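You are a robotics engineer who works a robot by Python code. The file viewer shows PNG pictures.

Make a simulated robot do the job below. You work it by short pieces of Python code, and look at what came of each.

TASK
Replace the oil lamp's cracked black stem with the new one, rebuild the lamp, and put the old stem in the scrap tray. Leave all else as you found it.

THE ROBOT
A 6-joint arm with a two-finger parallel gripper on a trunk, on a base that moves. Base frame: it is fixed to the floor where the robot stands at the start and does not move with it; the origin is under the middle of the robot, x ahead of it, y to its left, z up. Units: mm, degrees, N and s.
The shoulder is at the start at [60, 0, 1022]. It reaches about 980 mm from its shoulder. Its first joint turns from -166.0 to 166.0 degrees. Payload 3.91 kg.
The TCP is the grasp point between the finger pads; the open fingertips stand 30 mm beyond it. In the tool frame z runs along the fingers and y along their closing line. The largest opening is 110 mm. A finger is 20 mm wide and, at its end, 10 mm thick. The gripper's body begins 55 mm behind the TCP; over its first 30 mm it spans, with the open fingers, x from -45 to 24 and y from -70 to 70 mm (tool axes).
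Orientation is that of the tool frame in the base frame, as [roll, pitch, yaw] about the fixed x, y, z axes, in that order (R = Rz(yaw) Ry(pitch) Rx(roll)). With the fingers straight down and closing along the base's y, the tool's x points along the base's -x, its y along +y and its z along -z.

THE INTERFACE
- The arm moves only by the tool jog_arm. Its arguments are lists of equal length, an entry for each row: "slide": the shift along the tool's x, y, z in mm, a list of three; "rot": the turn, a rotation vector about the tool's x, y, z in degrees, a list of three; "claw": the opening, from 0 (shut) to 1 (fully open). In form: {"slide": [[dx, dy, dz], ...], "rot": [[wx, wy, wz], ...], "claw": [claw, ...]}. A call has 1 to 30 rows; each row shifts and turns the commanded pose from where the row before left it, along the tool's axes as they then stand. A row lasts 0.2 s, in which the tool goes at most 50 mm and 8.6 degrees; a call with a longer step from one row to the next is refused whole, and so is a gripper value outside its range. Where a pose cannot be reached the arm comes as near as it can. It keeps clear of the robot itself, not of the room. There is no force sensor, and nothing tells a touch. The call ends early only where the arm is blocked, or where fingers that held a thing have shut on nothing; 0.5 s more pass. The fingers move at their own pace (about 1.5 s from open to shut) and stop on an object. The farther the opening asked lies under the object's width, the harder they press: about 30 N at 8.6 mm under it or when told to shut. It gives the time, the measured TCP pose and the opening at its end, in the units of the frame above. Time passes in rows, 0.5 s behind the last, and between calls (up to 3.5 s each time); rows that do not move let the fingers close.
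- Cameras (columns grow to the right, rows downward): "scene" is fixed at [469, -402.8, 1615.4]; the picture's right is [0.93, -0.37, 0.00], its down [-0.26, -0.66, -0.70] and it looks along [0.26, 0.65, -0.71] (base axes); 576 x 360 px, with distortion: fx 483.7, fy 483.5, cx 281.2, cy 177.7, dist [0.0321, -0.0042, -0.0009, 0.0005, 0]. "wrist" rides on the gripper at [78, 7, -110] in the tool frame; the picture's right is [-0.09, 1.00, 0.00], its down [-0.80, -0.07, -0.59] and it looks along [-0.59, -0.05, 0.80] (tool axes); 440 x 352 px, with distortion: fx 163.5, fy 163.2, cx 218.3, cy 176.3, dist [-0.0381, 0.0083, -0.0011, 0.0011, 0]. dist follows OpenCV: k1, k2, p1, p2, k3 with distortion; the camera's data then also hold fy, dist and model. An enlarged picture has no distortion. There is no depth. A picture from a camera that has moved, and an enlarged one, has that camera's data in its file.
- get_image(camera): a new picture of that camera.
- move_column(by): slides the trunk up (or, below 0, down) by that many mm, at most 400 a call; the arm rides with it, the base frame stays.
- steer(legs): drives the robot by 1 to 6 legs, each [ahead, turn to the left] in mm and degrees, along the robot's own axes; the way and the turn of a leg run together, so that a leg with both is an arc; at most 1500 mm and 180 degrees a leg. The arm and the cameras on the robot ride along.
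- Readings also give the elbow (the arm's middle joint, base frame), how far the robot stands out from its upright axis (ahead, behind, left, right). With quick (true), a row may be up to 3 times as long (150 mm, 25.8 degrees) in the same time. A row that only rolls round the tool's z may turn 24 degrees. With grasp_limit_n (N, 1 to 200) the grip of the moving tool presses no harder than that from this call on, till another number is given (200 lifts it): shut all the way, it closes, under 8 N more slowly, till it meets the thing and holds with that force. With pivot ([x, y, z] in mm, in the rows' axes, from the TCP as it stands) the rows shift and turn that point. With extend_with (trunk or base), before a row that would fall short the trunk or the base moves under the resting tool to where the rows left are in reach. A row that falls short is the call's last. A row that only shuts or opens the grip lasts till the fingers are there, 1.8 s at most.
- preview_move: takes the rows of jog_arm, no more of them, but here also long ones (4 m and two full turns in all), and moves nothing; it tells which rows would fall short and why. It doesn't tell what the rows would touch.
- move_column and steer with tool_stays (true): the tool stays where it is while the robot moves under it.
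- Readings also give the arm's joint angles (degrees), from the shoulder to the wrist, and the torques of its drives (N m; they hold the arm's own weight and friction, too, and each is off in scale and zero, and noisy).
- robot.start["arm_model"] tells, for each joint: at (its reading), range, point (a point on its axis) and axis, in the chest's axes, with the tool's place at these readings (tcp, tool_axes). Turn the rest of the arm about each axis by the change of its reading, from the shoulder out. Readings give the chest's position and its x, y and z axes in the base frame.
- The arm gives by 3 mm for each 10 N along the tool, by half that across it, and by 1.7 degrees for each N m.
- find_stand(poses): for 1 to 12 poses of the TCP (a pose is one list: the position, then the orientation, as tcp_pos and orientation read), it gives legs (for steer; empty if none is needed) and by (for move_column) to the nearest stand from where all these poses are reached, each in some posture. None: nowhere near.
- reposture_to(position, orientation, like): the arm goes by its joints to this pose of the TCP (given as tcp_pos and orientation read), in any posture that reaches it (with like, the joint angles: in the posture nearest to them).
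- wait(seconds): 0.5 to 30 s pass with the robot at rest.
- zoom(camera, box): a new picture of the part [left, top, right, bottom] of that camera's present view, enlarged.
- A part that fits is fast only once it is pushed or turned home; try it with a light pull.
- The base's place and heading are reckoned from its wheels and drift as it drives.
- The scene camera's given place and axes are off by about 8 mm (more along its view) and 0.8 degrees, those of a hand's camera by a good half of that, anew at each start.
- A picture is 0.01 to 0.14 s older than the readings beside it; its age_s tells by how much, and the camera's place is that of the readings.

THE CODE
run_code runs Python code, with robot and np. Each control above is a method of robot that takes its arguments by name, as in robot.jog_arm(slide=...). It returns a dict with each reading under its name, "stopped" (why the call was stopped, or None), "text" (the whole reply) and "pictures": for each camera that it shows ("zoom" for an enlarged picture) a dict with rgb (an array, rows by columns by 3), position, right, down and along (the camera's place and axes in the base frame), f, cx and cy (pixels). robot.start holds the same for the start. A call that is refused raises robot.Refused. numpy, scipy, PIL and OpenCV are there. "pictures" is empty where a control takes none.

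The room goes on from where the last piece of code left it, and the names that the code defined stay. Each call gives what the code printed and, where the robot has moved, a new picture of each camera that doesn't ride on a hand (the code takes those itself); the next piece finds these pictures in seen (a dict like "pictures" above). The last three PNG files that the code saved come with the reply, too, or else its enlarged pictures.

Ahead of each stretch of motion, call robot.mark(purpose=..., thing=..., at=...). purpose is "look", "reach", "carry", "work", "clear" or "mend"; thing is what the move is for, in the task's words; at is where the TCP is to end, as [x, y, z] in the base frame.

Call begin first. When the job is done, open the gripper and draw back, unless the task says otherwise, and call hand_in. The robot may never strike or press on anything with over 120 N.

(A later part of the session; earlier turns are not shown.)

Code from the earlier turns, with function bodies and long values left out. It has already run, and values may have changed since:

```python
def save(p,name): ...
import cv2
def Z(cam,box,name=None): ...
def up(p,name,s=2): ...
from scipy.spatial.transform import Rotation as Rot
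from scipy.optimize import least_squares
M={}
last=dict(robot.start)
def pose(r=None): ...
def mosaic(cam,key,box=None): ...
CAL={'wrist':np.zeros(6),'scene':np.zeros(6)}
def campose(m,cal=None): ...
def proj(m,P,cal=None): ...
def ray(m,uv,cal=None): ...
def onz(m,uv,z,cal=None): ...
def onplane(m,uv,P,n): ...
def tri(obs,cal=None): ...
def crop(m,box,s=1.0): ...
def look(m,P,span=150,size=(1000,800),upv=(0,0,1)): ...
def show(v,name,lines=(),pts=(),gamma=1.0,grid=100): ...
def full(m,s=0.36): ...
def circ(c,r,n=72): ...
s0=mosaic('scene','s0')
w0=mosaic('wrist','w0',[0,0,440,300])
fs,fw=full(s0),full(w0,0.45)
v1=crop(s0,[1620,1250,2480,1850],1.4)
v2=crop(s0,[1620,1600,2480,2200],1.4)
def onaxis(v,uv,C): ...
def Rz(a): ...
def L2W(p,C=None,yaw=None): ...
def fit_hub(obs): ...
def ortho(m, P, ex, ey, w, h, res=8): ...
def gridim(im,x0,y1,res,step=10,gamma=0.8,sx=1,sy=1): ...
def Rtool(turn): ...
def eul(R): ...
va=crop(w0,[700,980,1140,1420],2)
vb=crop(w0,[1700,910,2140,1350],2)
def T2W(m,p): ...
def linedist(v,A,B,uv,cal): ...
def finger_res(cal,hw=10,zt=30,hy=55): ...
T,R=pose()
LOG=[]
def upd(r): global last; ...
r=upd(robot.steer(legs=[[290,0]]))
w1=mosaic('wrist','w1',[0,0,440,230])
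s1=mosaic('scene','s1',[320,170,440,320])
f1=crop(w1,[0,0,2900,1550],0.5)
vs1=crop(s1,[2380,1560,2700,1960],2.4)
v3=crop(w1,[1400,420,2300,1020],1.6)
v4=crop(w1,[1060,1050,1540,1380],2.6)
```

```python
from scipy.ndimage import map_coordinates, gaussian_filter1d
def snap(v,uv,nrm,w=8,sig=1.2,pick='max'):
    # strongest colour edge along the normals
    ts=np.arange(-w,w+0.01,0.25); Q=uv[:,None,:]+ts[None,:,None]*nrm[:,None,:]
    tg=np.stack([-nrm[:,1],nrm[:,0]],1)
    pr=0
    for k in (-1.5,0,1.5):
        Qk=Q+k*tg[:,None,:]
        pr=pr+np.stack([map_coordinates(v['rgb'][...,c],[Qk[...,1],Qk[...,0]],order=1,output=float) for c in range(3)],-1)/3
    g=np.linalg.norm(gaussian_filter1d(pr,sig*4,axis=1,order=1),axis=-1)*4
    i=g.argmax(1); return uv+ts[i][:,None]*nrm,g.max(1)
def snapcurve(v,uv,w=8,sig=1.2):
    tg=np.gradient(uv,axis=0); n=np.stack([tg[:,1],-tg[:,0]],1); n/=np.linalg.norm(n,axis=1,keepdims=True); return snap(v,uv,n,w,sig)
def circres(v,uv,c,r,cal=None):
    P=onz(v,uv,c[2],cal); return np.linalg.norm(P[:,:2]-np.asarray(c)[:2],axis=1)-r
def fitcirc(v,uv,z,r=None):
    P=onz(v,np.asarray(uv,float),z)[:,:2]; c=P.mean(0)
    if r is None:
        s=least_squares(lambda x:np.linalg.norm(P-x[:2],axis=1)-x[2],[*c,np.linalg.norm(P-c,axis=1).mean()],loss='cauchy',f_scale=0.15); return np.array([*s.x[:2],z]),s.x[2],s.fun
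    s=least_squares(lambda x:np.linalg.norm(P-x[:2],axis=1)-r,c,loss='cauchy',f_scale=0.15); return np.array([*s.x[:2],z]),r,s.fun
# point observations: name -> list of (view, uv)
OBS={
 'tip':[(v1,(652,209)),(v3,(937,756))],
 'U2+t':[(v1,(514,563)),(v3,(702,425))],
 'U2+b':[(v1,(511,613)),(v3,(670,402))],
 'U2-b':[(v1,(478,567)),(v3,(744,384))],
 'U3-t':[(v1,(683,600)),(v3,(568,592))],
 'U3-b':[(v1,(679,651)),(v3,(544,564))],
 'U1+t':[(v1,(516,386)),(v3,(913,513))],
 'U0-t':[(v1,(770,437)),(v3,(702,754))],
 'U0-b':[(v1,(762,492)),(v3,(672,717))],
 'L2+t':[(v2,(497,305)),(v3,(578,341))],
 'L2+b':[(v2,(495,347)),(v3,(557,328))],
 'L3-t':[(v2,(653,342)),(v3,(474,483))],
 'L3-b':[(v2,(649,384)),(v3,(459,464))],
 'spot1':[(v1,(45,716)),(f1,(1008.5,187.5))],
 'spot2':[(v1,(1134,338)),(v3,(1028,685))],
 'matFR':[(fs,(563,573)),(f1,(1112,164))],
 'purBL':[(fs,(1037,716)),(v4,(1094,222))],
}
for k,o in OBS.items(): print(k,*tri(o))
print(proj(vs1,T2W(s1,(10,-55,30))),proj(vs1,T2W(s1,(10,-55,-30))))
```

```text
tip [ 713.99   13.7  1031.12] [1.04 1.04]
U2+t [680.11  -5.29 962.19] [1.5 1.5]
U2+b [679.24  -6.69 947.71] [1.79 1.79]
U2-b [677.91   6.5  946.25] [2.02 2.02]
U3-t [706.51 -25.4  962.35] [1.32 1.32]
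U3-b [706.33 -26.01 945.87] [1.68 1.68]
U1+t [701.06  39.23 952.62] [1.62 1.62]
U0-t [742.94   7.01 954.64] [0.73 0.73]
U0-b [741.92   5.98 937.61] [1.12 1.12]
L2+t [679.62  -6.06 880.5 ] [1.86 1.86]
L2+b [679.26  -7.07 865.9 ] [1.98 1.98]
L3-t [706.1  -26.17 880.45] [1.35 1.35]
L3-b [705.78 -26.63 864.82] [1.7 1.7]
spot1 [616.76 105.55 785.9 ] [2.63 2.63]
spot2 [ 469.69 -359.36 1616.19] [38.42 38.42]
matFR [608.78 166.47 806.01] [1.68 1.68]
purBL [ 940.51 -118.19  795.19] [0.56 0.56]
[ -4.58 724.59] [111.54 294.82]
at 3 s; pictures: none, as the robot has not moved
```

```python
from scipy.spatial.transform import Slerp
CMD=dict(p=np.array([688.0,-121.2,1155.5]),R=Rtool(-0.15),w=110.)
def plan(wps,acc=450.,wmax=40.):
    # wps: dicts p, R, w (opening mm), v (mm/s), b (corner radius at this waypoint)
    P=[CMD['p']];Rs=[CMD['R']];W=[CMD['w']];V=[];B=[0]
    for w in wps:
        P.append(np.asarray(w.get('p',P[-1]),float));Rs.append(w.get('R',Rs[-1]));W.append(w.get('w',W[-1]));V.append(w.get('v',200));B.append(w.get('b',0))
    P=np.array(P);n=len(V);Ls=np.maximum(np.linalg.norm(np.diff(P,axis=0),axis=1),1e-3);S=np.r_[0,np.cumsum(Ls)]
    for i in range(n):
        a=np.degrees(Rot.from_matrix(Rs[i].T@Rs[i+1]).magnitude())
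        if a>1e-3: V[i]=min(V[i],Ls[i]/a*wmax)
    s=np.linspace(0,S[-1],4001);ds=s[1]
    vm=np.array(V,float)[np.clip(np.searchsorted(S,s,side='right')-1,0,n-1)];vm[0]=vm[-1]=0
    for i in range(1,len(s)): vm[i]=min(vm[i],np.sqrt(vm[i-1]**2+2*acc*ds))
    for i in range(len(s)-2,-1,-1): vm[i]=min(vm[i],np.sqrt(vm[i+1]**2+2*acc*ds))
    t=np.r_[0,np.cumsum(2*ds/(vm[1:]+vm[:-1]))];N=max(1,int(np.ceil(t[-1]/0.2-0.02)))
    ss=np.interp(np.linspace(0,t[-1],N+1)[1:],t,s);sl=Slerp(S,Rot.from_matrix(np.array(Rs)));out=[]
    for x in ss:
        p=np.array([np.interp(x,S,P[:,k]) for k in range(3)])
        for i in range(1,n):
            b=B[i]
            if b>0 and abs(x-S[i])<b:
                p=p+((P[i+1]-P[i])/Ls[i]-(P[i]-P[i-1])/Ls[i-1])*(b-abs(x-S[i]))**2/(4*b)
        out.append((p,sl(min(x,S[-1])).as_matrix(),float(np.interp(x,S,W))))
    return out
def rows(path):
    p,R=CMD['p'],CMD['R'];a=dict(slide=[],rot=[],claw=[])
    for q,Q,w in path:
        a['slide'].append((R.T@(q-p)).tolist());a['rot'].append(Rot.from_matrix(R.T@Q).as_rotvec(degrees=True).tolist());a['claw'].append(float(np.clip(w/110,0,1)));p,R=q,Q
    return a
HIST=[]
def run(path,**kw):
    for i in range(0,len(path),30):
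        part=path[i:i+30]; r=upd(robot.jog_arm(**rows(part),**kw))
        CMD['p'],CMD['R'],CMD['w']=part[-1][0].copy(),part[-1][1].copy(),part[-1][2]
        T,R=pose(); e=Rot.from_matrix(R@CMD['R'].T).as_rotvec(degrees=True)
        HIST.append(dict(cmd=dict(CMD),r=LOG[-1]))
        print('t',r['clock'],'rows',len(part),'cmd',CMD['p'],'err',T-CMD['p'],e,'open',r['opening'],'stopped',r['stopped'],'\n   q',r['joint angles'],'tau',r['joint torques'])
        if r['stopped']: print(r['text']); raise RuntimeError('stopped')
    return r
def go(*wps,**kw): return run(plan(wps),**kw)
def grip(w,**kw): return run([(CMD['p'],CMD['R'],w)],**kw)
def boxof(cam,pts,pad=6):
    p=robot.get_image(camera=cam)['pictures'][cam]; R=np.array([p['right'],p['down'],p['along']]).T; q=(np.asarray(pts,float)-p['position'])@R
    x,y=q[:,0]/q[:,2],q[:,1]/q[:,2]; r2=x*x+y*y; k=1+p['dist'][0]*r2+p['dist'][1]*r2*r2
    u,v=p['cx']+p['f']*x*k,p['cy']+p['f']*y*k; return [u.min()-pad,v.min()-pad,u.max()+pad,v.max()+pad]
def shot(cam,key,box=None):
    m=mosaic(cam,key,box); m['cmd']=dict(CMD); m['read']=LOG[-1]; return m
RG=Rtool(-127)
path=plan([dict(p=[709,2,1115],R=RG,w=54)]); print(len(path)); print(robot.preview_move(**rows(path))['text'])
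robot.mark(purpose='reach',thing="oil lamp's finial",at=[709,2,1115])
r=run(path); print(r['text'])
w2=shot('wrist','w2',[0,0,440,230]); show(crop(w2,[0,0,2900,1550],0.5),'a.png')
```

```text
17
every row is in reach
t 6.3 rows 17 cmd [ 709.    2. 1115.] err [ 0.9 -2.2 -0.9] [-0.04  0.28 -0.1 ] open 53.8 stopped None 
   q [-0.1, -5.2, 0.0, 117.4, 0.0, 68.0, 126.9] tau [0.21, -7.63, 0.22, -8.5, -0.07, -0.07, 0.0]
clock: 6.3
tcp_pos: [709.9, -0.2, 1114.1]
orientation: [-179.8, 0.2, 52.9]
opening: 53.8
joint angles: [-0.1, -5.2, 0.0, 117.4, 0.0, 68.0, 126.9]
joint torques: [0.21, -7.63, 0.22, -8.5, -0.07, -0.07, 0.0]
elbow: [350.8, 0.2, 1423.3]
joints allow a turn about the tool's z of: [40.0, -300.0]
trunk travel left (down, up): [-447.0, 163.0]
robot x, y, heading: [293.9, 2.4, -0.3]
stands out: [495.0, 260.0, 263.0, 263.0]
chest position: [291.3, 1.6, 1022.2]
chest axes: [[1.0, -0.0046, 0.0], [0.0046, 1.0, -0.0001], [0.0, 0.0001, 1.0]]
at 6 s; pictures: scene, a.png
```

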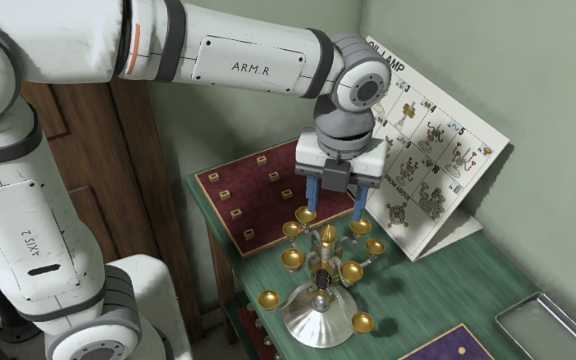

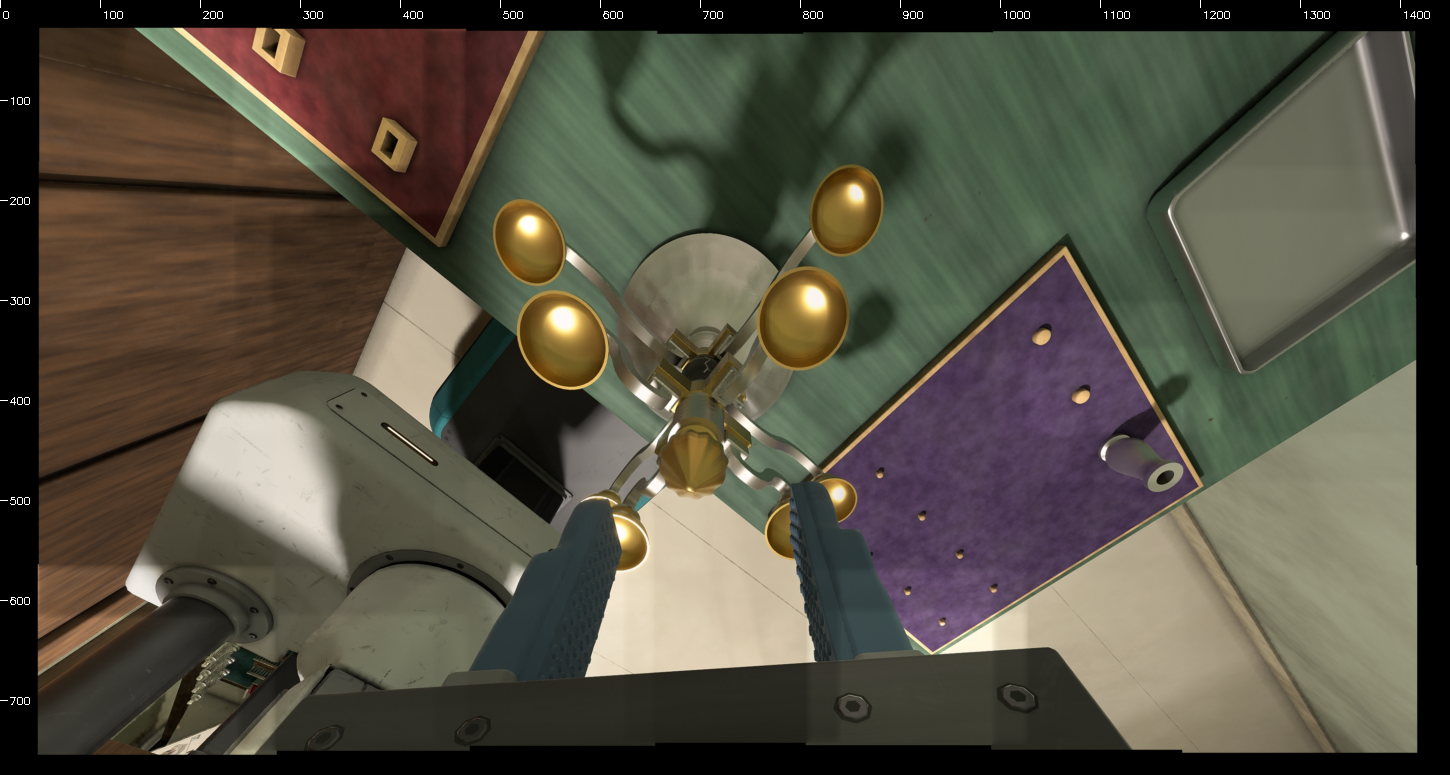

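```python
s2=shot('scene','s2',[285,170,381,230])
f2=crop(w2,[0,0,2900,1550],0.5)
vs2=crop(s2,[1880,1080,2360,1440],2.5); show(vs2,'a.png',gamma=0.7)
v5=crop(w2,[1200,620,1640,1020],2.8); show(v5,'b.png',gamma=0.7)
v6=crop(w2,[1080,920,1760,1380],2); show(v6,'c.png',gamma=0.55)
```

```text
at 6 s; pictures: a.png, b.png, c.png
```

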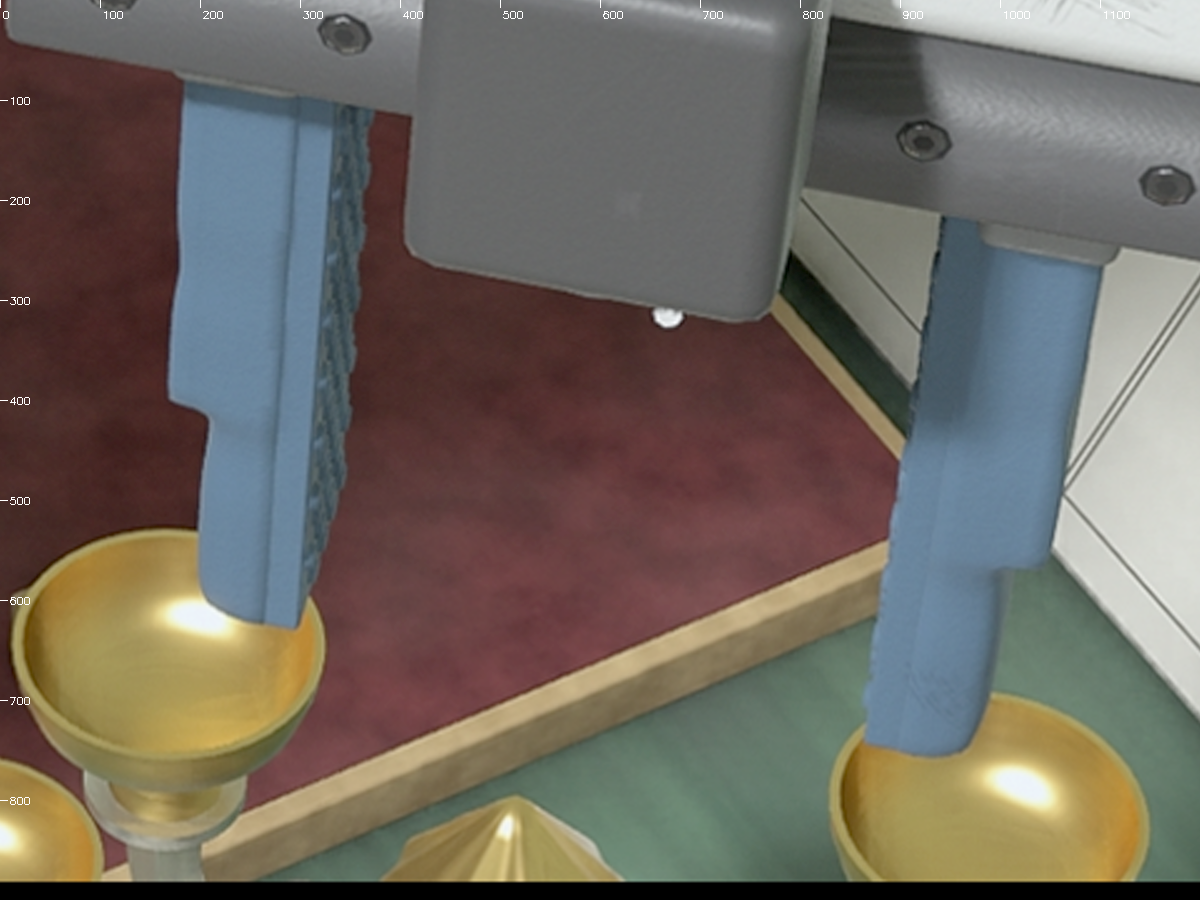

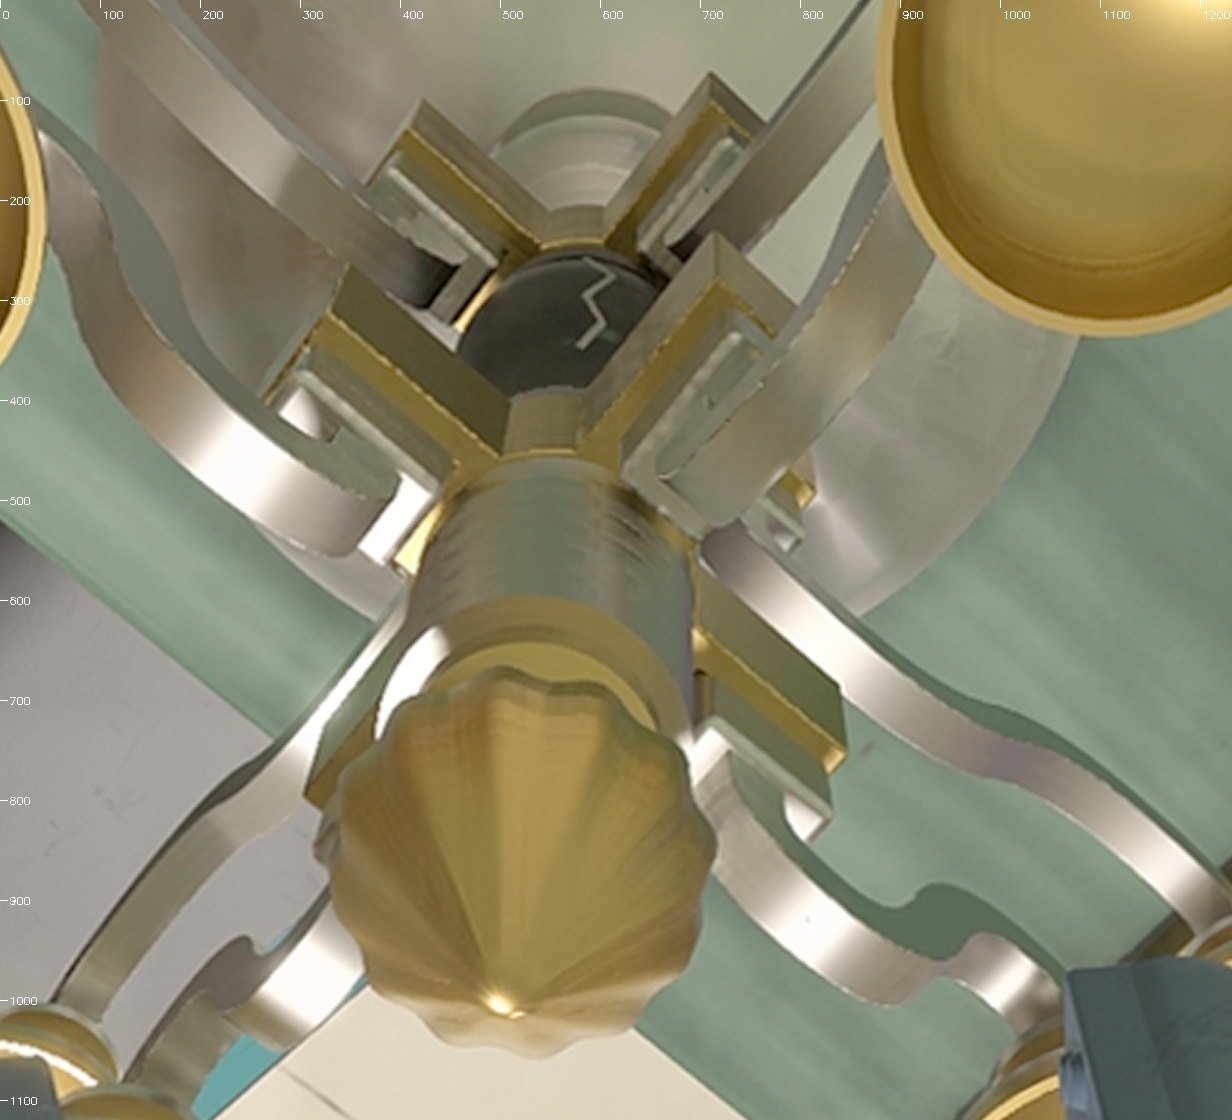

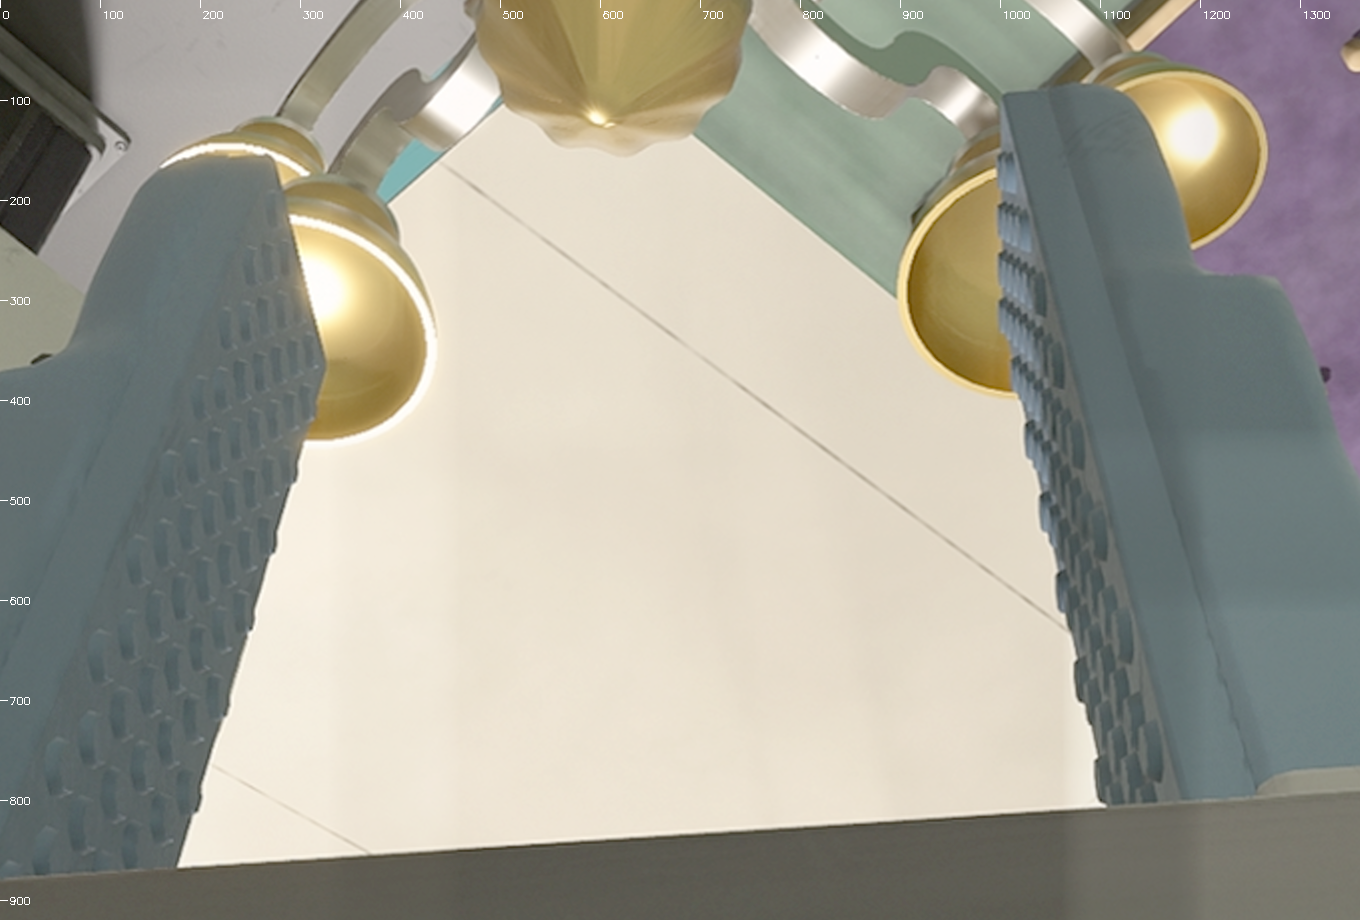

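```python
PC={}
def pk(m): return m['key'][1:]
def campose(m,cal=None):
    c=(cal or CAL)[m['cam']]
    o,R=m['pos0']+m['R0']@c[:3], m['R0']@Rot.from_rotvec(c[3:6],degrees=True).as_matrix()@m['Rv']
    if m['cam']=='wrist' and pk(m) in PC:
        d=PC[pk(m)];Q=Rot.from_rotvec(d[3:],degrees=True).as_matrix();T=m['tcp'][0]; o=T+d[:3]+Q@(o-T);R=Q@R
    return o,R
def tpose(m):
    T,R=m['tcp']; d=PC.get(pk(m),np.zeros(6)); return T+d[:3],Rot.from_rotvec(d[3:],degrees=True).as_matrix()@R
def T2W(m,p): T,R=tpose(m); return T+np.asarray(p,float)@R.T
def W2T(m,p): T,R=tpose(m); return (np.asarray(p,float)-T)@R
OBS.pop('spot2')
OBS['tip'].append((v5,(505,1011)))
OBS['U0-t'].append((v5,(776,334)))
OBS['U0+t']=[(v5,(721,282))];OBS.pop('U0+t')
OBS['U3+t']=[(v5,(847,752)),(v1,(733,578))]
OBS['L3+t']=[(v5,(816,494)),(v2,(706,318))]
OBS['U2-t']=[(v5,(316,853)),(v1,(479,513))]; OBS.pop('U2-t')
OBS['U2-b'].append((v5,(304,795)))
OBS['matFR'].append((f2,(440,246)))
OBS['purBL'].append((f2,(1065.5,246.5)))
OBS['stemtop']=[(v4,(208,388)),(f2,(1165,476.5))]
OBS['spot3']=[(v4,(205,448)),(f2,(1210.5,420))]
OBS['purBR']=[(f1,(516,604)),(f2,(1202.5,485))]
OBS['purFR']=[(f1,(364,344)),(f2,(932,654))]
FING=[(va,1,-1,(674,62)),(va,-1,-1,(751,270)),(vb,1,1,(142,81)),(vb,-1,1,(115,309)),(v6,1,-1,(274,154)),(v6,-1,-1,(327,364)),(v6,1,1,(1002,93)),(vs2,-1,-1,(299,629)),(vs2,-1,1,(865,742)),(vs1,1,-1,(60,764))]
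FLIN=[(va,1,-1,(157,795)),(va,-1,-1,(481,775)),(vb,1,1,(487,632)),(vb,-1,1,(358,793)),(v6,-1,-1,(177,866)),(v6,1,1,(1180,803))]
names=list(OBS); PKS=['0','1','2']
def unpack(x):
    CAL['wrist']=x[:6];CAL['scene']=x[6:12]
    for i,k in enumerate(PKS): PC[k]=x[14+6*i:20+6*i]
    return x[12],x[13],x[14+6*len(PKS):].reshape(-1,3)
def sc(v): return (980 if v['cam']=='wrist' else 2900)/v['f']
def fingres(hw,d0):
    r=[]
    for v,sx,sy,uv in FING: r+=list((proj(v,T2W(v,(sx*hw,sy*(v['opening']/2+d0),30)))-uv)*sc(v))
    for v,sx,sy,uv in FLIN:
        y=sy*(v['opening']/2+d0); r.append(linedist(v,T2W(v,(sx*hw,y,30)),T2W(v,(sx*hw,y,-30)),uv,None)*sc(v))
    return np.array(r)
def priors(x):
    r=[x[:3]/5,x[3:6]/.45,x[6:9]/9,x[9:12]/.8,[(x[12]-9.8)/.3,(x[13]-.5)/.5]]
    for k in PKS: r.append(PC[k]/([5,5,.5,.1,.1,.5] if k=='0' else [.5,.5,.5,.1,.1,.1]))
    return np.concatenate(r)
def res(x):
    hw,d0,P=unpack(x); r=[priors(x),fingres(hw,d0)]
    for n,p in zip(names,P):
        for v,uv in OBS[n]: r.append((proj(v,p)-uv)*min(sc(v),1)/1.2)
    return np.concatenate(r)
x0=np.r_[CAL['wrist'],np.zeros(6),9.8,.5,np.zeros(18),np.concatenate([tri(OBS[n])[0] for n in names])]
s=least_squares(res,x0,loss='soft_l1',x_scale='jac'); hw,d0,P=unpack(s.x); print(s.cost,CAL,PC,hw,d0,fingres(hw,d0))
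for n,p in zip(names,P): print(n,p,[ (proj(v,p)-uv).round(1).tolist() for v,uv in OBS[n]])
```

```text
112.10034692832824 {'wrist': array([ 6.24, -1.29,  4.89, -0.16,  0.15,  0.23]), 'scene': array([-1.04, -0.16, -0.61,  0.33, -0.18,  0.49])} {'0': array([-0., -0., -0., -0.,  0., -0.]), '1': array([ 0.13, -0.  ,  0.3 ,  0.06,  0.03,  0.02]), '2': array([-0.12,  0.  , -0.3 , -0.04, -0.05, -0.03])} 9.681630358832722 1.0939331232669045 [-2.12  1.39 -0.77  0.75 -2.37 -0.99 -1.17 -3.33 10.81  0.32 10.43  0.11 11.11  0.19  0.58 -0.03  3.81  0.41 -0.09 -0.08 -0.99 -1.63 -1.14 -0.76 14.05 20.1 ]
tip [ 702.03    1.82 1056.76] [[-4.1, 0.3], [0.2, 0.8], [1.6, -0.2]]
U2+t [674.99  -7.67 975.65] [[0.7, -0.1], [0.2, -0.6]]
U2+b [674.22  -8.67 960.9 ] [[-0.7, 0.0], [-0.2, 0.7]]
U2-b [670.9    1.02 967.54] [[-3.3, -7.8], [-1.8, -1.0], [26.8, -1.2]]
U3-t [700.15 -27.94 976.98] [[-0.1, 0.1], [-0.0, 0.2]]
U3-b [700.12 -28.22 960.39] [[-1.5, 0.4], [-0.1, 2.0]]
U1+t [693.71  32.32 972.21] [[-0.1, 0.0], [-0.0, 0.1]]
U0-t [733.95   1.85 972.93] [[-0.2, 0.1], [2.5, -2.0], [49.6, 0.1]]
U0-b [732.72   0.26 957.5 ] [[-0.4, 0.3], [0.1, 0.7]]
L2+t [674.39  -7.62 894.74] [[-0.1, 0.0], [-0.0, 0.1]]
L2+b [674.    -8.49 880.3 ] [[-0.5, 0.0], [-0.2, 0.5]]
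L3-t [699.71 -27.95 896.02] [[1.0, -0.2], [0.2, -1.4]]
L3-b [699.45 -28.22 880.46] [[-0.2, 0.0], [-0.1, 0.3]]
spot1 [613.67 106.56 794.77] [[0.2, 0.1], [0.2, -0.1]]
matFR [607.11 172.86 805.47] [[0.9, 1.2], [1.4, -0.2], [0.4, -0.1]]
purBL [ 927.86 -118.44  812.03] [[1.4, -1.5], [-1.1, -0.9], [-0.6, -0.1]]
U3+t [711.8  -26.39 975.56] [[-2.8, 0.3], [1.4, 0.2]]
L3+t [711.87 -26.9  895.79] [[-0.0, 0.0], [0.0, 0.0]]
stemtop [ 906.69 -291.39  874.88] [[0.0, -0.1], [0.0, 0.0]]
spot3 [ 978.78 -331.09  803.72] [[-0.2, 0.5], [-0.2, -0.1]]
purBR [ 955.75 -387.26  811.33] [[-0.0, 0.1], [-0.1, -0.0]]
purFR [ 668.34 -414.32  814.67] [[-0.1, 0.2], [-0.3, -0.1]]
at 6 s; pictures: none, as the robot has not moved
```

```python
print(last['pictures'].keys(), robot.start['pictures'].keys())
for m in (w0,w1,w2):
    T,R=m['tcp']; print((m['pos0']-T)@R, Rot.from_matrix(R.T@m['R0']).as_rotvec(degrees=True), m['pos0'])
g=robot.get_image(camera='wrist'); print(g.keys(), {k:v for k,v in g['pictures']['wrist'].items() if k!='rgb'})
g=robot.preview_move(slide=[[0,0,0]],rot=[[0,0,0]],claw=[0.49]); print(g)
```

```text
dict_keys([]) dict_keys(['scene', 'wrist'])
[  78.09    7.74 -110.4 ] [-27.57 -30.13  91.59] [ 317.6 -113.9 1266. ]
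[  79.74    7.08 -111.3 ] [-27.49 -30.2   91.42] [ 608.5 -113.2 1266.4]
[  78.82    5.53 -111.1 ] [-27.65 -30.09  91.49] [ 762.4   59.4 1224.9]
dict_keys(['stopped', 'text', 'taken', 'pictures']) {'position': array([ 762.4,   59.4, 1224.9]), 'right': array([ 0.74, -0.67, -0.  ]), 'down': array([-0.54, -0.6 ,  0.6 ]), 'along': array([-0.4 , -0.44, -0.8 ]), 'f': 163.5, 'cx': 218.3, 'cy': 176.3, 'fy': 163.2, 'dist': array([-0.04,  0.01, -0.  ,  0.  ,  0.  ]), 'model': 'radial', 'age_s': 0.106}
{'stopped': None, 'text': 'every row is in reach', 'every row is in reach': '', 'pictures': {}}
at 6 s; pictures: scene
```

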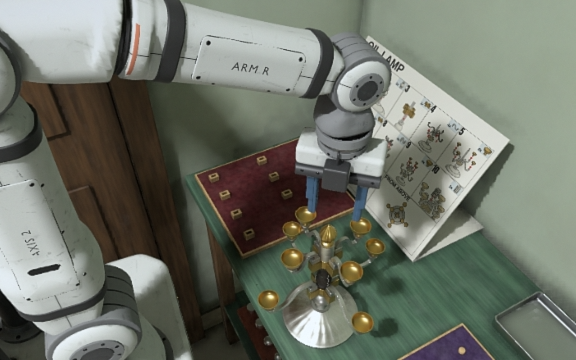

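```python
MP=np.array([78.3,7.0,-110.4]); MR=Rot.from_rotvec([-27.57,-30.14,91.5],degrees=True).as_matrix()
def rigid(m):
    if m['cam']=='wrist':
        if 'raw' not in m: m['raw']=(m['tcp'],m['pos0'],m['R0'])
        (T,R),o,Rc=m['raw']; R2=Rc@MR.T; Rm=Rot.from_matrix([R,R2]).mean().as_matrix(); T2=o-Rm@MP
        m['tcam']=T2; Tm=(T+T2)/2; m['tcp']=(Tm,Rm); m['pos0']=Tm+Rm@MP; m['R0']=Rm@MR
    elif 'w'+pk(m) in M: m['tcp']=M['w'+pk(m)]['tcp']
    return m
for m in (w0,w1,w2,fw,f1,f2,va,vb,v3,v4,v5,v6,s0,s1,s2,vs1,vs2): rigid(m)
def shot(cam,key,box=None):
    m=rigid(mosaic(cam,key,box)); m['cmd']=dict(CMD); m['read']=LOG[-1]
    if cam=='wrist': print('tcp by camera - cmd',m['tcam']-CMD['p'])
    return m
OBS['U0-t'].pop(); OBS['U2-b'].pop()
s=least_squares(res,s.x,loss='soft_l1',x_scale='jac'); hw,d0,P=unpack(s.x); print(s.cost,CAL,PC,hw,d0,fingres(hw,d0))
for n,p in zip(names,P): print(n,p,[ (proj(v,p)-uv).round(1).tolist() for v,uv in OBS[n]])
```

```text
11.716956263511573 {'wrist': array([ 6.47, -1.26,  5.96, -0.1 ,  0.22,  0.12]), 'scene': array([-4.02,  0.94,  1.41,  0.41,  0.05,  0.28])} {'0': array([-0.,  0., -0.,  0., -0., -0.]), '1': array([ 0.34,  0.09,  0.33,  0.03,  0.02, -0.03]), '2': array([-0.32, -0.1 , -0.32, -0.01, -0.03,  0.01])} 9.666964718670304 0.6995494188119908 [-0.05  0.26  0.92  0.32 -0.35  0.52  0.23 -1.39 -0.02 -0.52  0.43  0.48 -0.56  0.14 -0.56 -0.49 -0.02 -0.11 -0.13  0.1  -0.18 -0.36  0.14 -0.34  0.13  0.56]
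tip [ 702.61    1.32 1057.38] [[0.1, 1.0], [0.2, 1.1], [-1.6, 0.2]]
U2+t [675.75  -7.82 976.36] [[2.1, -0.1], [0.4, -1.6]]
U2+b [674.99  -8.77 961.62] [[0.2, -0.0], [0.1, -0.2]]
U2-b [673.71   4.02 960.36] [[-0.7, -0.0], [-0.3, 0.7]]
U3-t [700.63 -28.06 978.03] [[0.6, -0.2], [0.1, -0.7]]
U3-b [700.67 -28.28 961.39] [[-1.1, 0.3], [-0.1, 1.3]]
U1+t [693.98  31.34 974.1 ] [[0.9, -0.1], [0.2, -0.8]]
U0-t [733.29   0.04 976.75] [[0.5, -0.3], [-0.1, -0.8]]
U0-b [732.87  -0.23 959.21] [[-0.5, 0.3], [0.0, 0.8]]
L2+t [675.34  -7.67 895.62] [[-0.2, 0.0], [-0.1, 0.2]]
L2+b [674.99  -8.53 881.24] [[-0.8, 0.0], [-0.3, 0.9]]
L3-t [700.6  -27.85 896.86] [[0.7, -0.1], [0.2, -0.9]]
L3-b [700.38 -28.13 881.37] [[-0.7, 0.1], [-0.2, 0.9]]
spot1 [614.94 104.79 797.83] [[-0.3, -0.2], [-0.3, 0.2]]
matFR [608.26 170.62 808.72] [[0.7, 1.1], [1.4, -0.1], [0.5, -0.1]]
purBL [ 927.61 -117.8   812.89] [[-0.4, -0.6], [-2.0, -0.6], [0.1, -0.3]]
U3+t [712.28 -26.55 976.63] [[-4.5, 0.3], [2.3, 0.2]]
L3+t [712.49 -27.12 897.37] [[0.9, -0.1], [-0.4, -0.1]]
stemtop [ 906.59 -289.64  875.32] [[0.2, -0.6], [0.3, 0.1]]
spot3 [ 978.53 -329.2   804.1 ] [[0.1, -0.2], [0.1, 0.0]]
purBR [ 955.84 -385.31  811.28] [[0.0, -0.1], [0.1, 0.0]]
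purFR [ 669.79 -412.94  814.47] [[-0.1, 0.2], [-0.3, -0.1]]
at 6 s; pictures: none, as the robot has not moved
```

```python
C0=np.array([703.3,1.3,0])
# cups from the scene camera first
cupinit={'l2':(v2,(146,347)),'l3':(v2,(931,537)),'l0':(v1,(1041,392)),'l1':(v1,(343,245)),'u2':(v1,(343,488)),'u3':(v1,(841,600)),'u0':(v1,(918,217)),'u1':(v1,(459,124))}
CUP={k:onz(v,uv,934. if k[0]=='l' else 1016.5) for k,(v,uv) in cupinit.items()}
print(CUP)
def faredge(m,c,r,w,half=100,n=40):
    o,_=campose(m); a0=np.arctan2(c[1]-o[1],c[0]-o[0]); t=a0+np.radians(np.linspace(-half,half,n))
    uv=proj(m,c+r*np.stack([np.cos(t),np.sin(t),0*t],1)); return snapcurve(m,uv,w)
ims=[]
for m,box in ((s0,[1620,1250,2480,2100]),(w1,[1400,200,2300,1050]),(w2,[950,300,1850,1150])):
    show(crop(m,box,1.3),'abc'[len(ims)]+'.png',lines=[circ(c,16.6) for c in CUP.values()]); ims.append(1)
```

```text
{'l2': array([598.69, -11.97, 934.  ]), 'l3': array([ 717.57, -102.66,  934.  ]), 'l0': array([808.59,  16.01, 934.  ]), 'l1': array([689.42, 106.8 , 934.  ]), 'u2': array([ 640.49,   -6.29, 1016.5 ]), 'u3': array([ 711.87,  -61.01, 1016.5 ]), 'u0': array([ 766.04,   10.34, 1016.5 ]), 'u1': array([ 694.81,   64.46, 1016.5 ])}
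at 6 s; pictures: a.png, b.png, c.png
```

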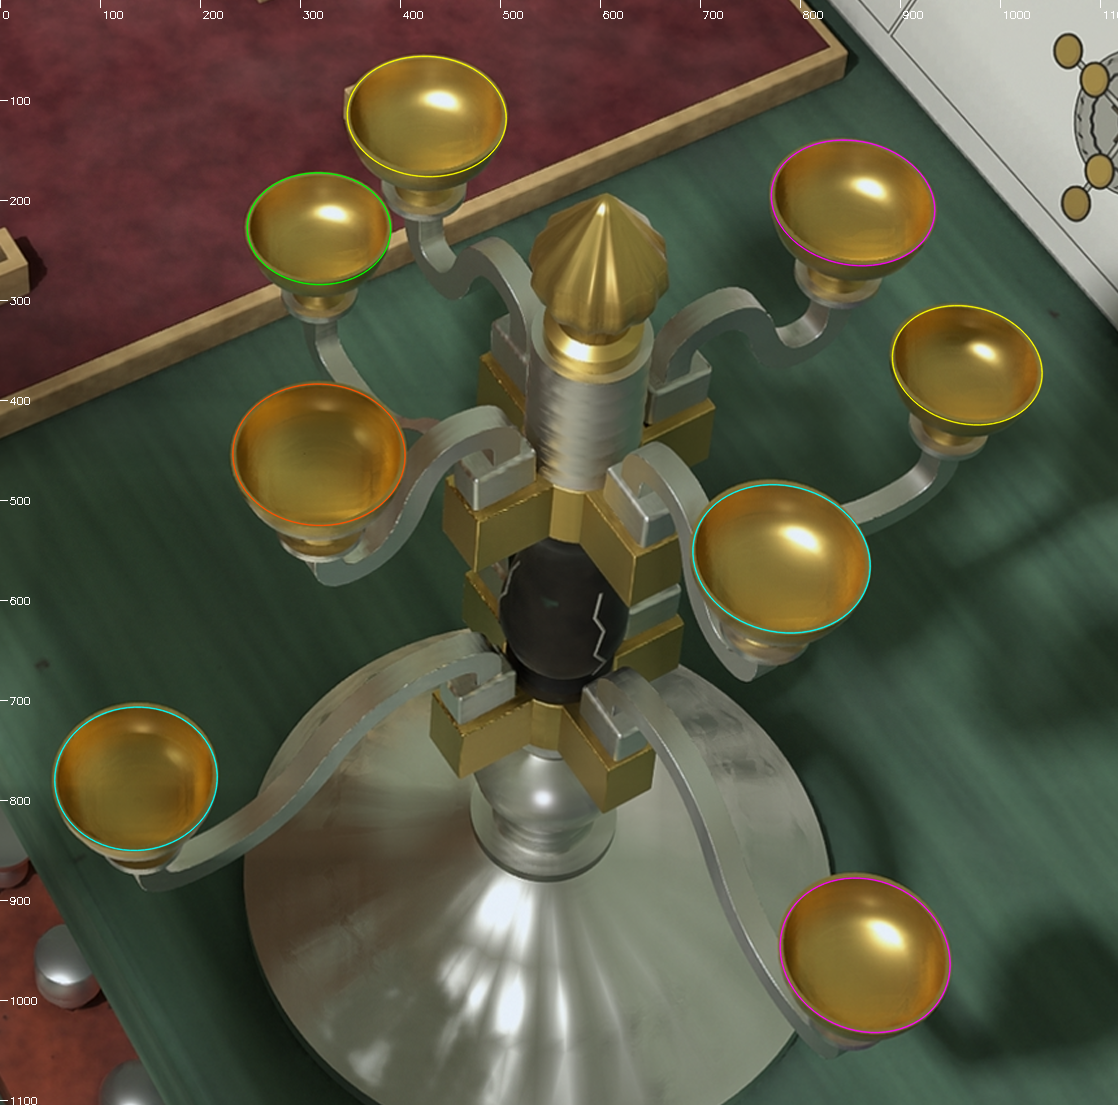

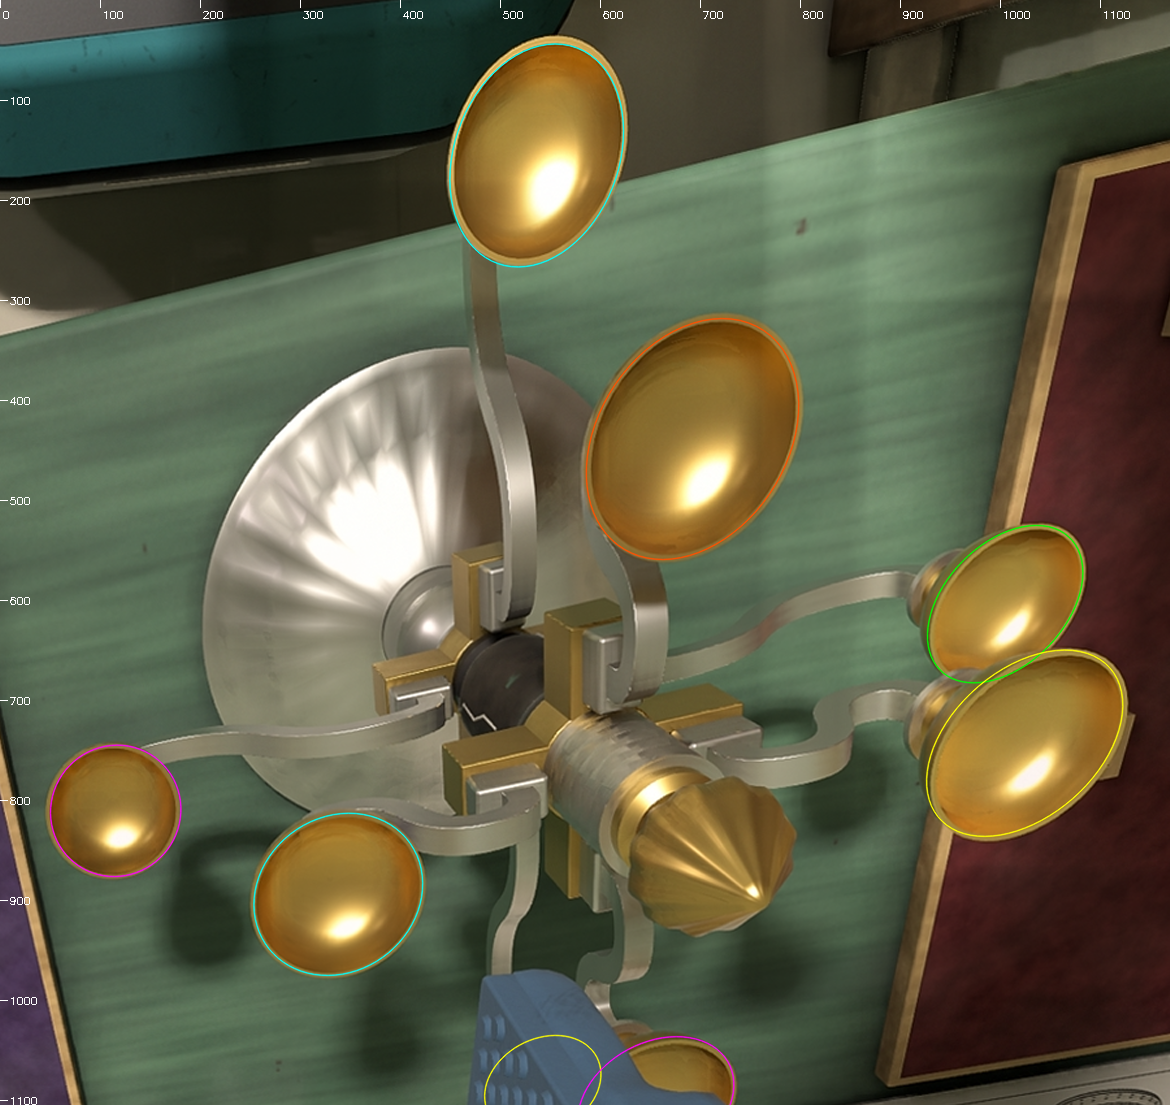

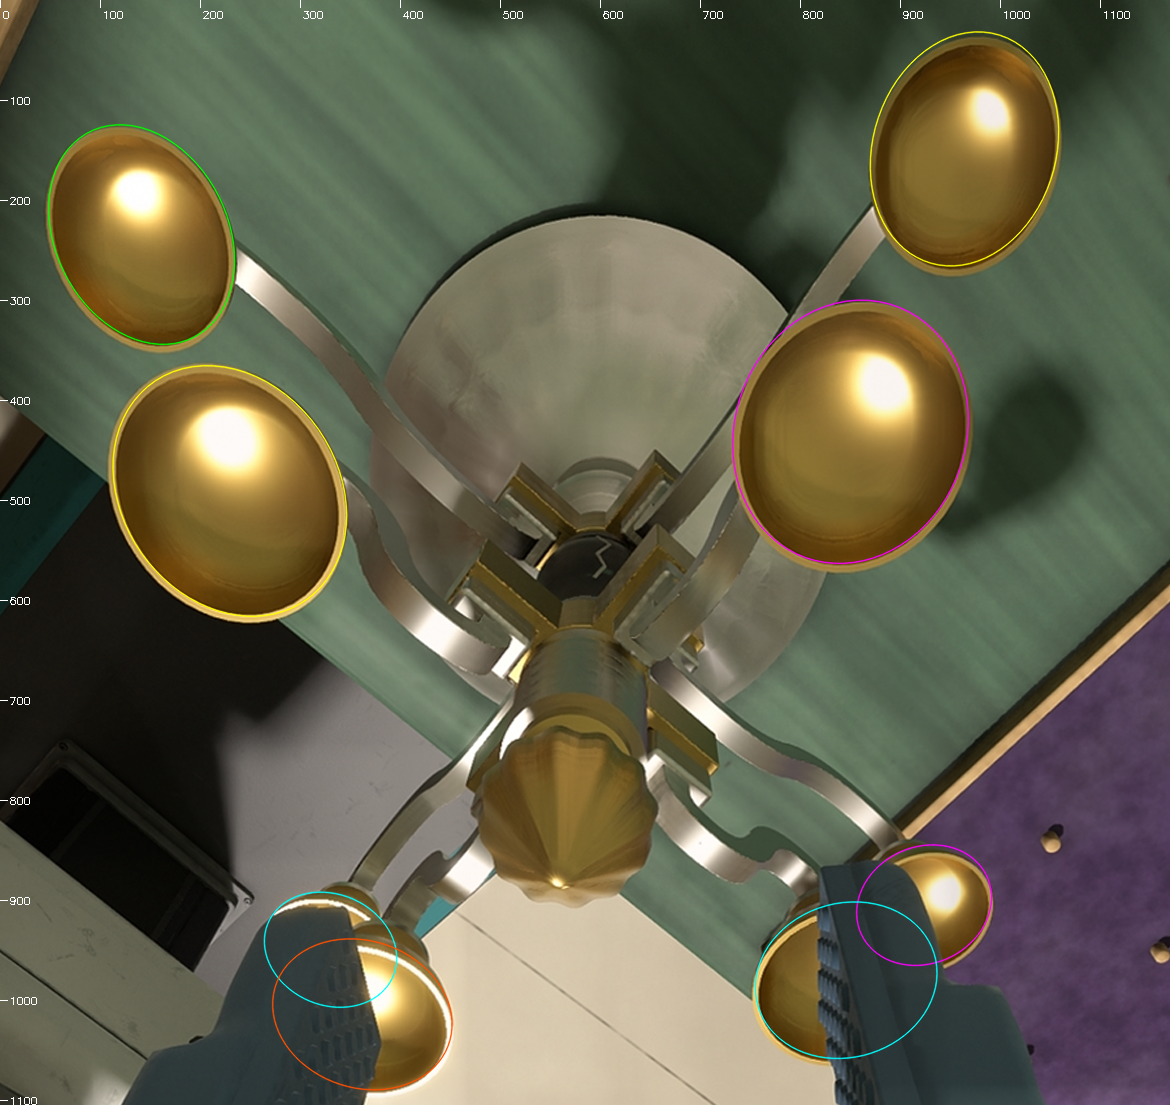

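```python
def goldimg(m):
    if 'gold' not in m:
        a=m['rgb'].astype(np.float32); m['gold']=np.clip((a[...,0]-a[...,2])/(a[...,0]+a[...,2]+25),0,1)*np.clip((a[...,0]-a[...,1]+15)/20,0,1)
    return m['gold']
def cupedge(m,c,r=17.0,w=1.8,n=72):
    o,_=campose(m); d=c-o; tilt=np.degrees(np.arctan2(np.linalg.norm(d[:2]),-d[2])); half=180 if tilt<17 else 100
    t=np.arctan2(d[1],d[0])+np.radians(np.arange(-half,half,360/n)); u=np.stack([np.cos(t),np.sin(t),0*t],1)
    rs=np.linspace(r-w,r+w,61); Q=proj(m,c+rs[None,:,None]*u[:,None,:]); g=map_coordinates(goldimg(m),[Q[...,1],Q[...,0]],order=1)
    out=[];nn=[]
    for q,gg in zip(Q,g):
        if gg[:8].mean()>0.2 and gg[-8:].mean()<0.13:
            th=(min(gg[:30].max(),0.35)+gg[-8:].mean())/2; i=np.where(gg>th)[0].max(); out.append(q[i]); e=q[-1]-q[0]; nn.append(e/np.linalg.norm(e))
    if len(out)<6: return np.zeros((0,2))
    return snap(m,np.array(out),np.array(nn),1.5,0.8)[0]
def texmatch(ma,mb,z,pts,size=30,search=5,res=2.5,thr=0.7):
    out=[]
    def hp(im):
        a=im.astype(np.float32).mean(2); a=np.log(a+5); return cv2.GaussianBlur(a,(0,0),0.9)-cv2.GaussianBlur(a,(0,0),7)
    for x,y in pts:
        P=np.array([x,y,z],float); A=ortho(ma,P,[1,0,0],[0,1,0],size,size,res); B=ortho(mb,P,[1,0,0],[0,1,0],size+2*search,size+2*search,res)
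        if A.sum(2).min()==0 or B.sum(2).min()==0: continue
        a=hp(A)
        if a.std()>0.06: continue
        c=cv2.matchTemplate(hp(B),a,cv2.TM_CCOEFF_NORMED); j,i=np.unravel_index(c.argmax(),c.shape)
        if c.max()<thr or i in(0,c.shape[1]-1) or j in(0,c.shape[0]-1): continue
        di=(c[j,i-1]-c[j,i+1])/2/(c[j,i-1]+c[j,i+1]-2*c[j,i]); dj=(c[j-1,i]-c[j+1,i])/2/(c[j-1,i]+c[j+1,i]-2*c[j,i])
        Q=P+[(i+di)/res-search,-((j+dj)/res-search),0]; out.append((proj(ma,P),proj(mb,Q)))
    return np.array(out).reshape(-1,2,2)
def matpts(c,hx,hy,st=30): return [tuple((np.array([*c,0])+Rz(6.3)@[a,b,0])[:2]) for a in np.arange(-hx,hx+1,st) for b in np.arange(-hy,hy+1,st)]
PUR=matpts((798,-265),120,110,22); RED=matpts((738,320),120,110,30)
ZM=811.
TEX=[(a,b,texmatch(a,b,ZM,p,search=6)) for a,b,p in [(w1,w2,PUR),(s0,w1,PUR+RED),(s0,w2,PUR+RED),(w1,w2,RED)]]
print([len(t[2]) for t in TEX])
CK=list(CUP)
for k in CK: CUP[k]=CUP[k]+[-.3,-.3,1]
def bundle(it=2,views=None):
    global ZM,RC,hw,d0,EDG,PTS
    for _ in range(it):
        EDG=[(m,k,cupedge(m,CUP[k])) for m,ks in CV for k in ks]; EDG=[e for e in EDG if len(e[2])]
        n0=14+6*len(PKS)
        def res(x):
            hw,d0,P=unpack(x[:-2]); r=[priors(x),fingres(hw,d0)/0.7]
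            for n,p in zip(names,P):
                for v,uv in OBS[n]: r.append((proj(v,p)-uv)*min(sc(v),1)/1.2)
            Cc=dict(zip(CK,P[len(names):]))
            for m,k,uv in EDG: r.append(circres(m,uv,Cc[k],x[-2])/0.3)
            for a,b,t in TEX:
                if len(t): r.append((onz(a,t[:,0],x[-1])-onz(b,t[:,1],x[-1]))[:,:2].ravel()/0.7)
            return np.concatenate(r)
        x0=np.r_[CAL['wrist'],CAL['scene'],hw,d0,np.concatenate([PC.get(k,np.zeros(6)) for k in PKS]),np.concatenate([tri(OBS[n])[0] for n in names]),np.concatenate([CUP[k] for k in CK]),17,ZM]
        s=least_squares(res,x0,loss='soft_l1',x_scale='jac',max_nfev=40); hw,d0,P=unpack(s.x[:-2]); RC,ZM=s.x[-2:]
        CUP.update(zip(CK,P[len(names):])); PTS=dict(zip(names,P))
        print('cost',s.cost,len(s.fun),CAL,hw,d0,RC,ZM)
    print(PC); print(fingres(hw,d0))
    print([(m['key'],k,len(uv),circres(m,uv,CUP[k],RC).std().round(2).item()) for m,k,uv in EDG])
    for a,b,t in TEX:
        if len(t): e=(onz(a,t[:,0],ZM)-onz(b,t[:,1],ZM))[:,:2]; print(a['key'],b['key'],len(t),np.median(e,0),e.std(0))
    for k in CK: print(k,CUP[k])
    for l in 'lu':
        q=[CUP[l+str(i)] for i in range(4)]; e=(q[0]-q[2])+Rz(-90)@(q[1]-q[3]); print(l,np.mean(q,0),np.degrees(np.arctan2(e[1],e[0])))
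CV=[(s0,CK),(w1,CK),(w2,CK)]
bundle(); print(PTS)
```

```text
[63, 39, 0, 0]
cost 57.05014779690116 1023 {'wrist': array([ 6.52, -1.25,  5.99, -0.1 ,  0.2 ,  0.13]), 'scene': array([-6.2 , -0.03, -1.44,  0.38,  0.22,  0.38])} 9.647721501268418 0.7045148517502188 17.02937269843337 811.7932940014298
cost 60.51354267687447 1025 {'wrist': array([ 6.52, -1.24,  5.99, -0.1 ,  0.2 ,  0.13]), 'scene': array([-6.23, -0.05, -1.51,  0.38,  0.22,  0.38])} 9.647416673423704 0.7040444974317036 17.03208968561127 811.7344923385649
{'0': array([-0., -0.,  0., -0., -0., -0.]), '1': array([ 0.28,  0.2 ,  0.15,  0.01,  0.01, -0.08]), '2': array([-0.26, -0.2 , -0.15,  0.1 , -0.13,  0.06])}
[-0.14  0.38  0.79  0.24 -0.36  0.49  0.29 -1.61 -0.14 -0.43  0.31  0.37 -0.6   0.15  0.1   0.58 -0.15  0.17 -0.19 -1.51 -0.31 -0.65  0.12 -0.16 -0.16  0.4 ]
[('s0', 'l2', 40, 0.1), ('s0', 'l3', 40, 0.11), ('s0', 'l0', 40, 0.1), ('s0', 'u2', 34, 0.11), ('s0', 'u3', 40, 0.1), ('s0', 'u0', 40, 0.09), ('w1', 'l2', 40, 0.15), ('w1', 'l3', 40, 0.08), ('w1', 'u2', 36, 0.08), ('w1', 'u3', 40, 0.07), ('w1', 'u0', 10, 0.1), ('w2', 'l3', 19, 0.05), ('w2', 'l0', 72, 0.06), ('w2', 'l1', 40, 0.05), ('w2', 'u2', 15, 0.36), ('w2', 'u3', 16, 0.08), ('w2', 'u0', 67, 0.08), ('w2', 'u1', 40, 0.1)]
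w1 w2 63 [-0.03  0.02] [0.11 0.13]
s0 w1 39 [-0.   -0.06] [0.12 0.14]
l2 [598.1  -12.36 935.79]
l3 [ 717.07 -103.26  935.34]
l0 [808.42  15.3  934.68]
l1 [689.39 106.24 935.95]
u2 [ 640.53   -6.03 1016.65]
u3 [ 711.47  -61.16 1017.61]
u0 [ 765.97    9.81 1017.28]
u1 [ 694.37   64.43 1017.29]
l [703.25   1.48 935.44] 7.50852359848035
u [ 703.08    1.76 1017.21] 7.478869897663254
{'tip': array([ 702.7 ,    1.28, 1057.42]), 'U2+t': array([675.8 ,  -7.8 , 976.24]), 'U2+b': array([675.07,  -8.71, 961.34]), 'U2-b': array([673.76,   4.01, 960.27]), 'U3-t': array([700.81, -27.96, 977.55]), 'U3-b': array([700.89, -28.16, 960.77]), 'U1+t': array([693.87,  30.91, 974.81]), 'U0-t': array([733.67,   0.17, 976.2 ]), 'U0-b': array([733.28,  -0.09, 958.57]), 'L2+t': array([675.54,  -7.48, 894.74]), 'L2+b': array([675.21,  -8.32, 880.24]), 'L3-t': array([700.93, -27.66, 895.69]), 'L3-b': array([700.74, -27.93, 880.08]), 'spot1': array([615.13, 105.05, 797.27]), 'matFR': array([608.57, 171.17, 808.22]), 'purBL': array([ 929.5 , -118.36,  810.1 ]), 'U3+t': array([712.51, -26.56, 976.27]), 'L3+t': array([712.81, -27.09, 896.46]), 'stemtop': array([ 907.94, -290.87,  873.3 ]), 'spot3': array([ 980.79, -331.11,  801.02]), 'purBR': array([ 957.95, -387.61,  808.26]), 'purFR': array([ 669.92, -415.29,  811.14])}
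at 6 s; pictures: none, as the robot has not moved
```

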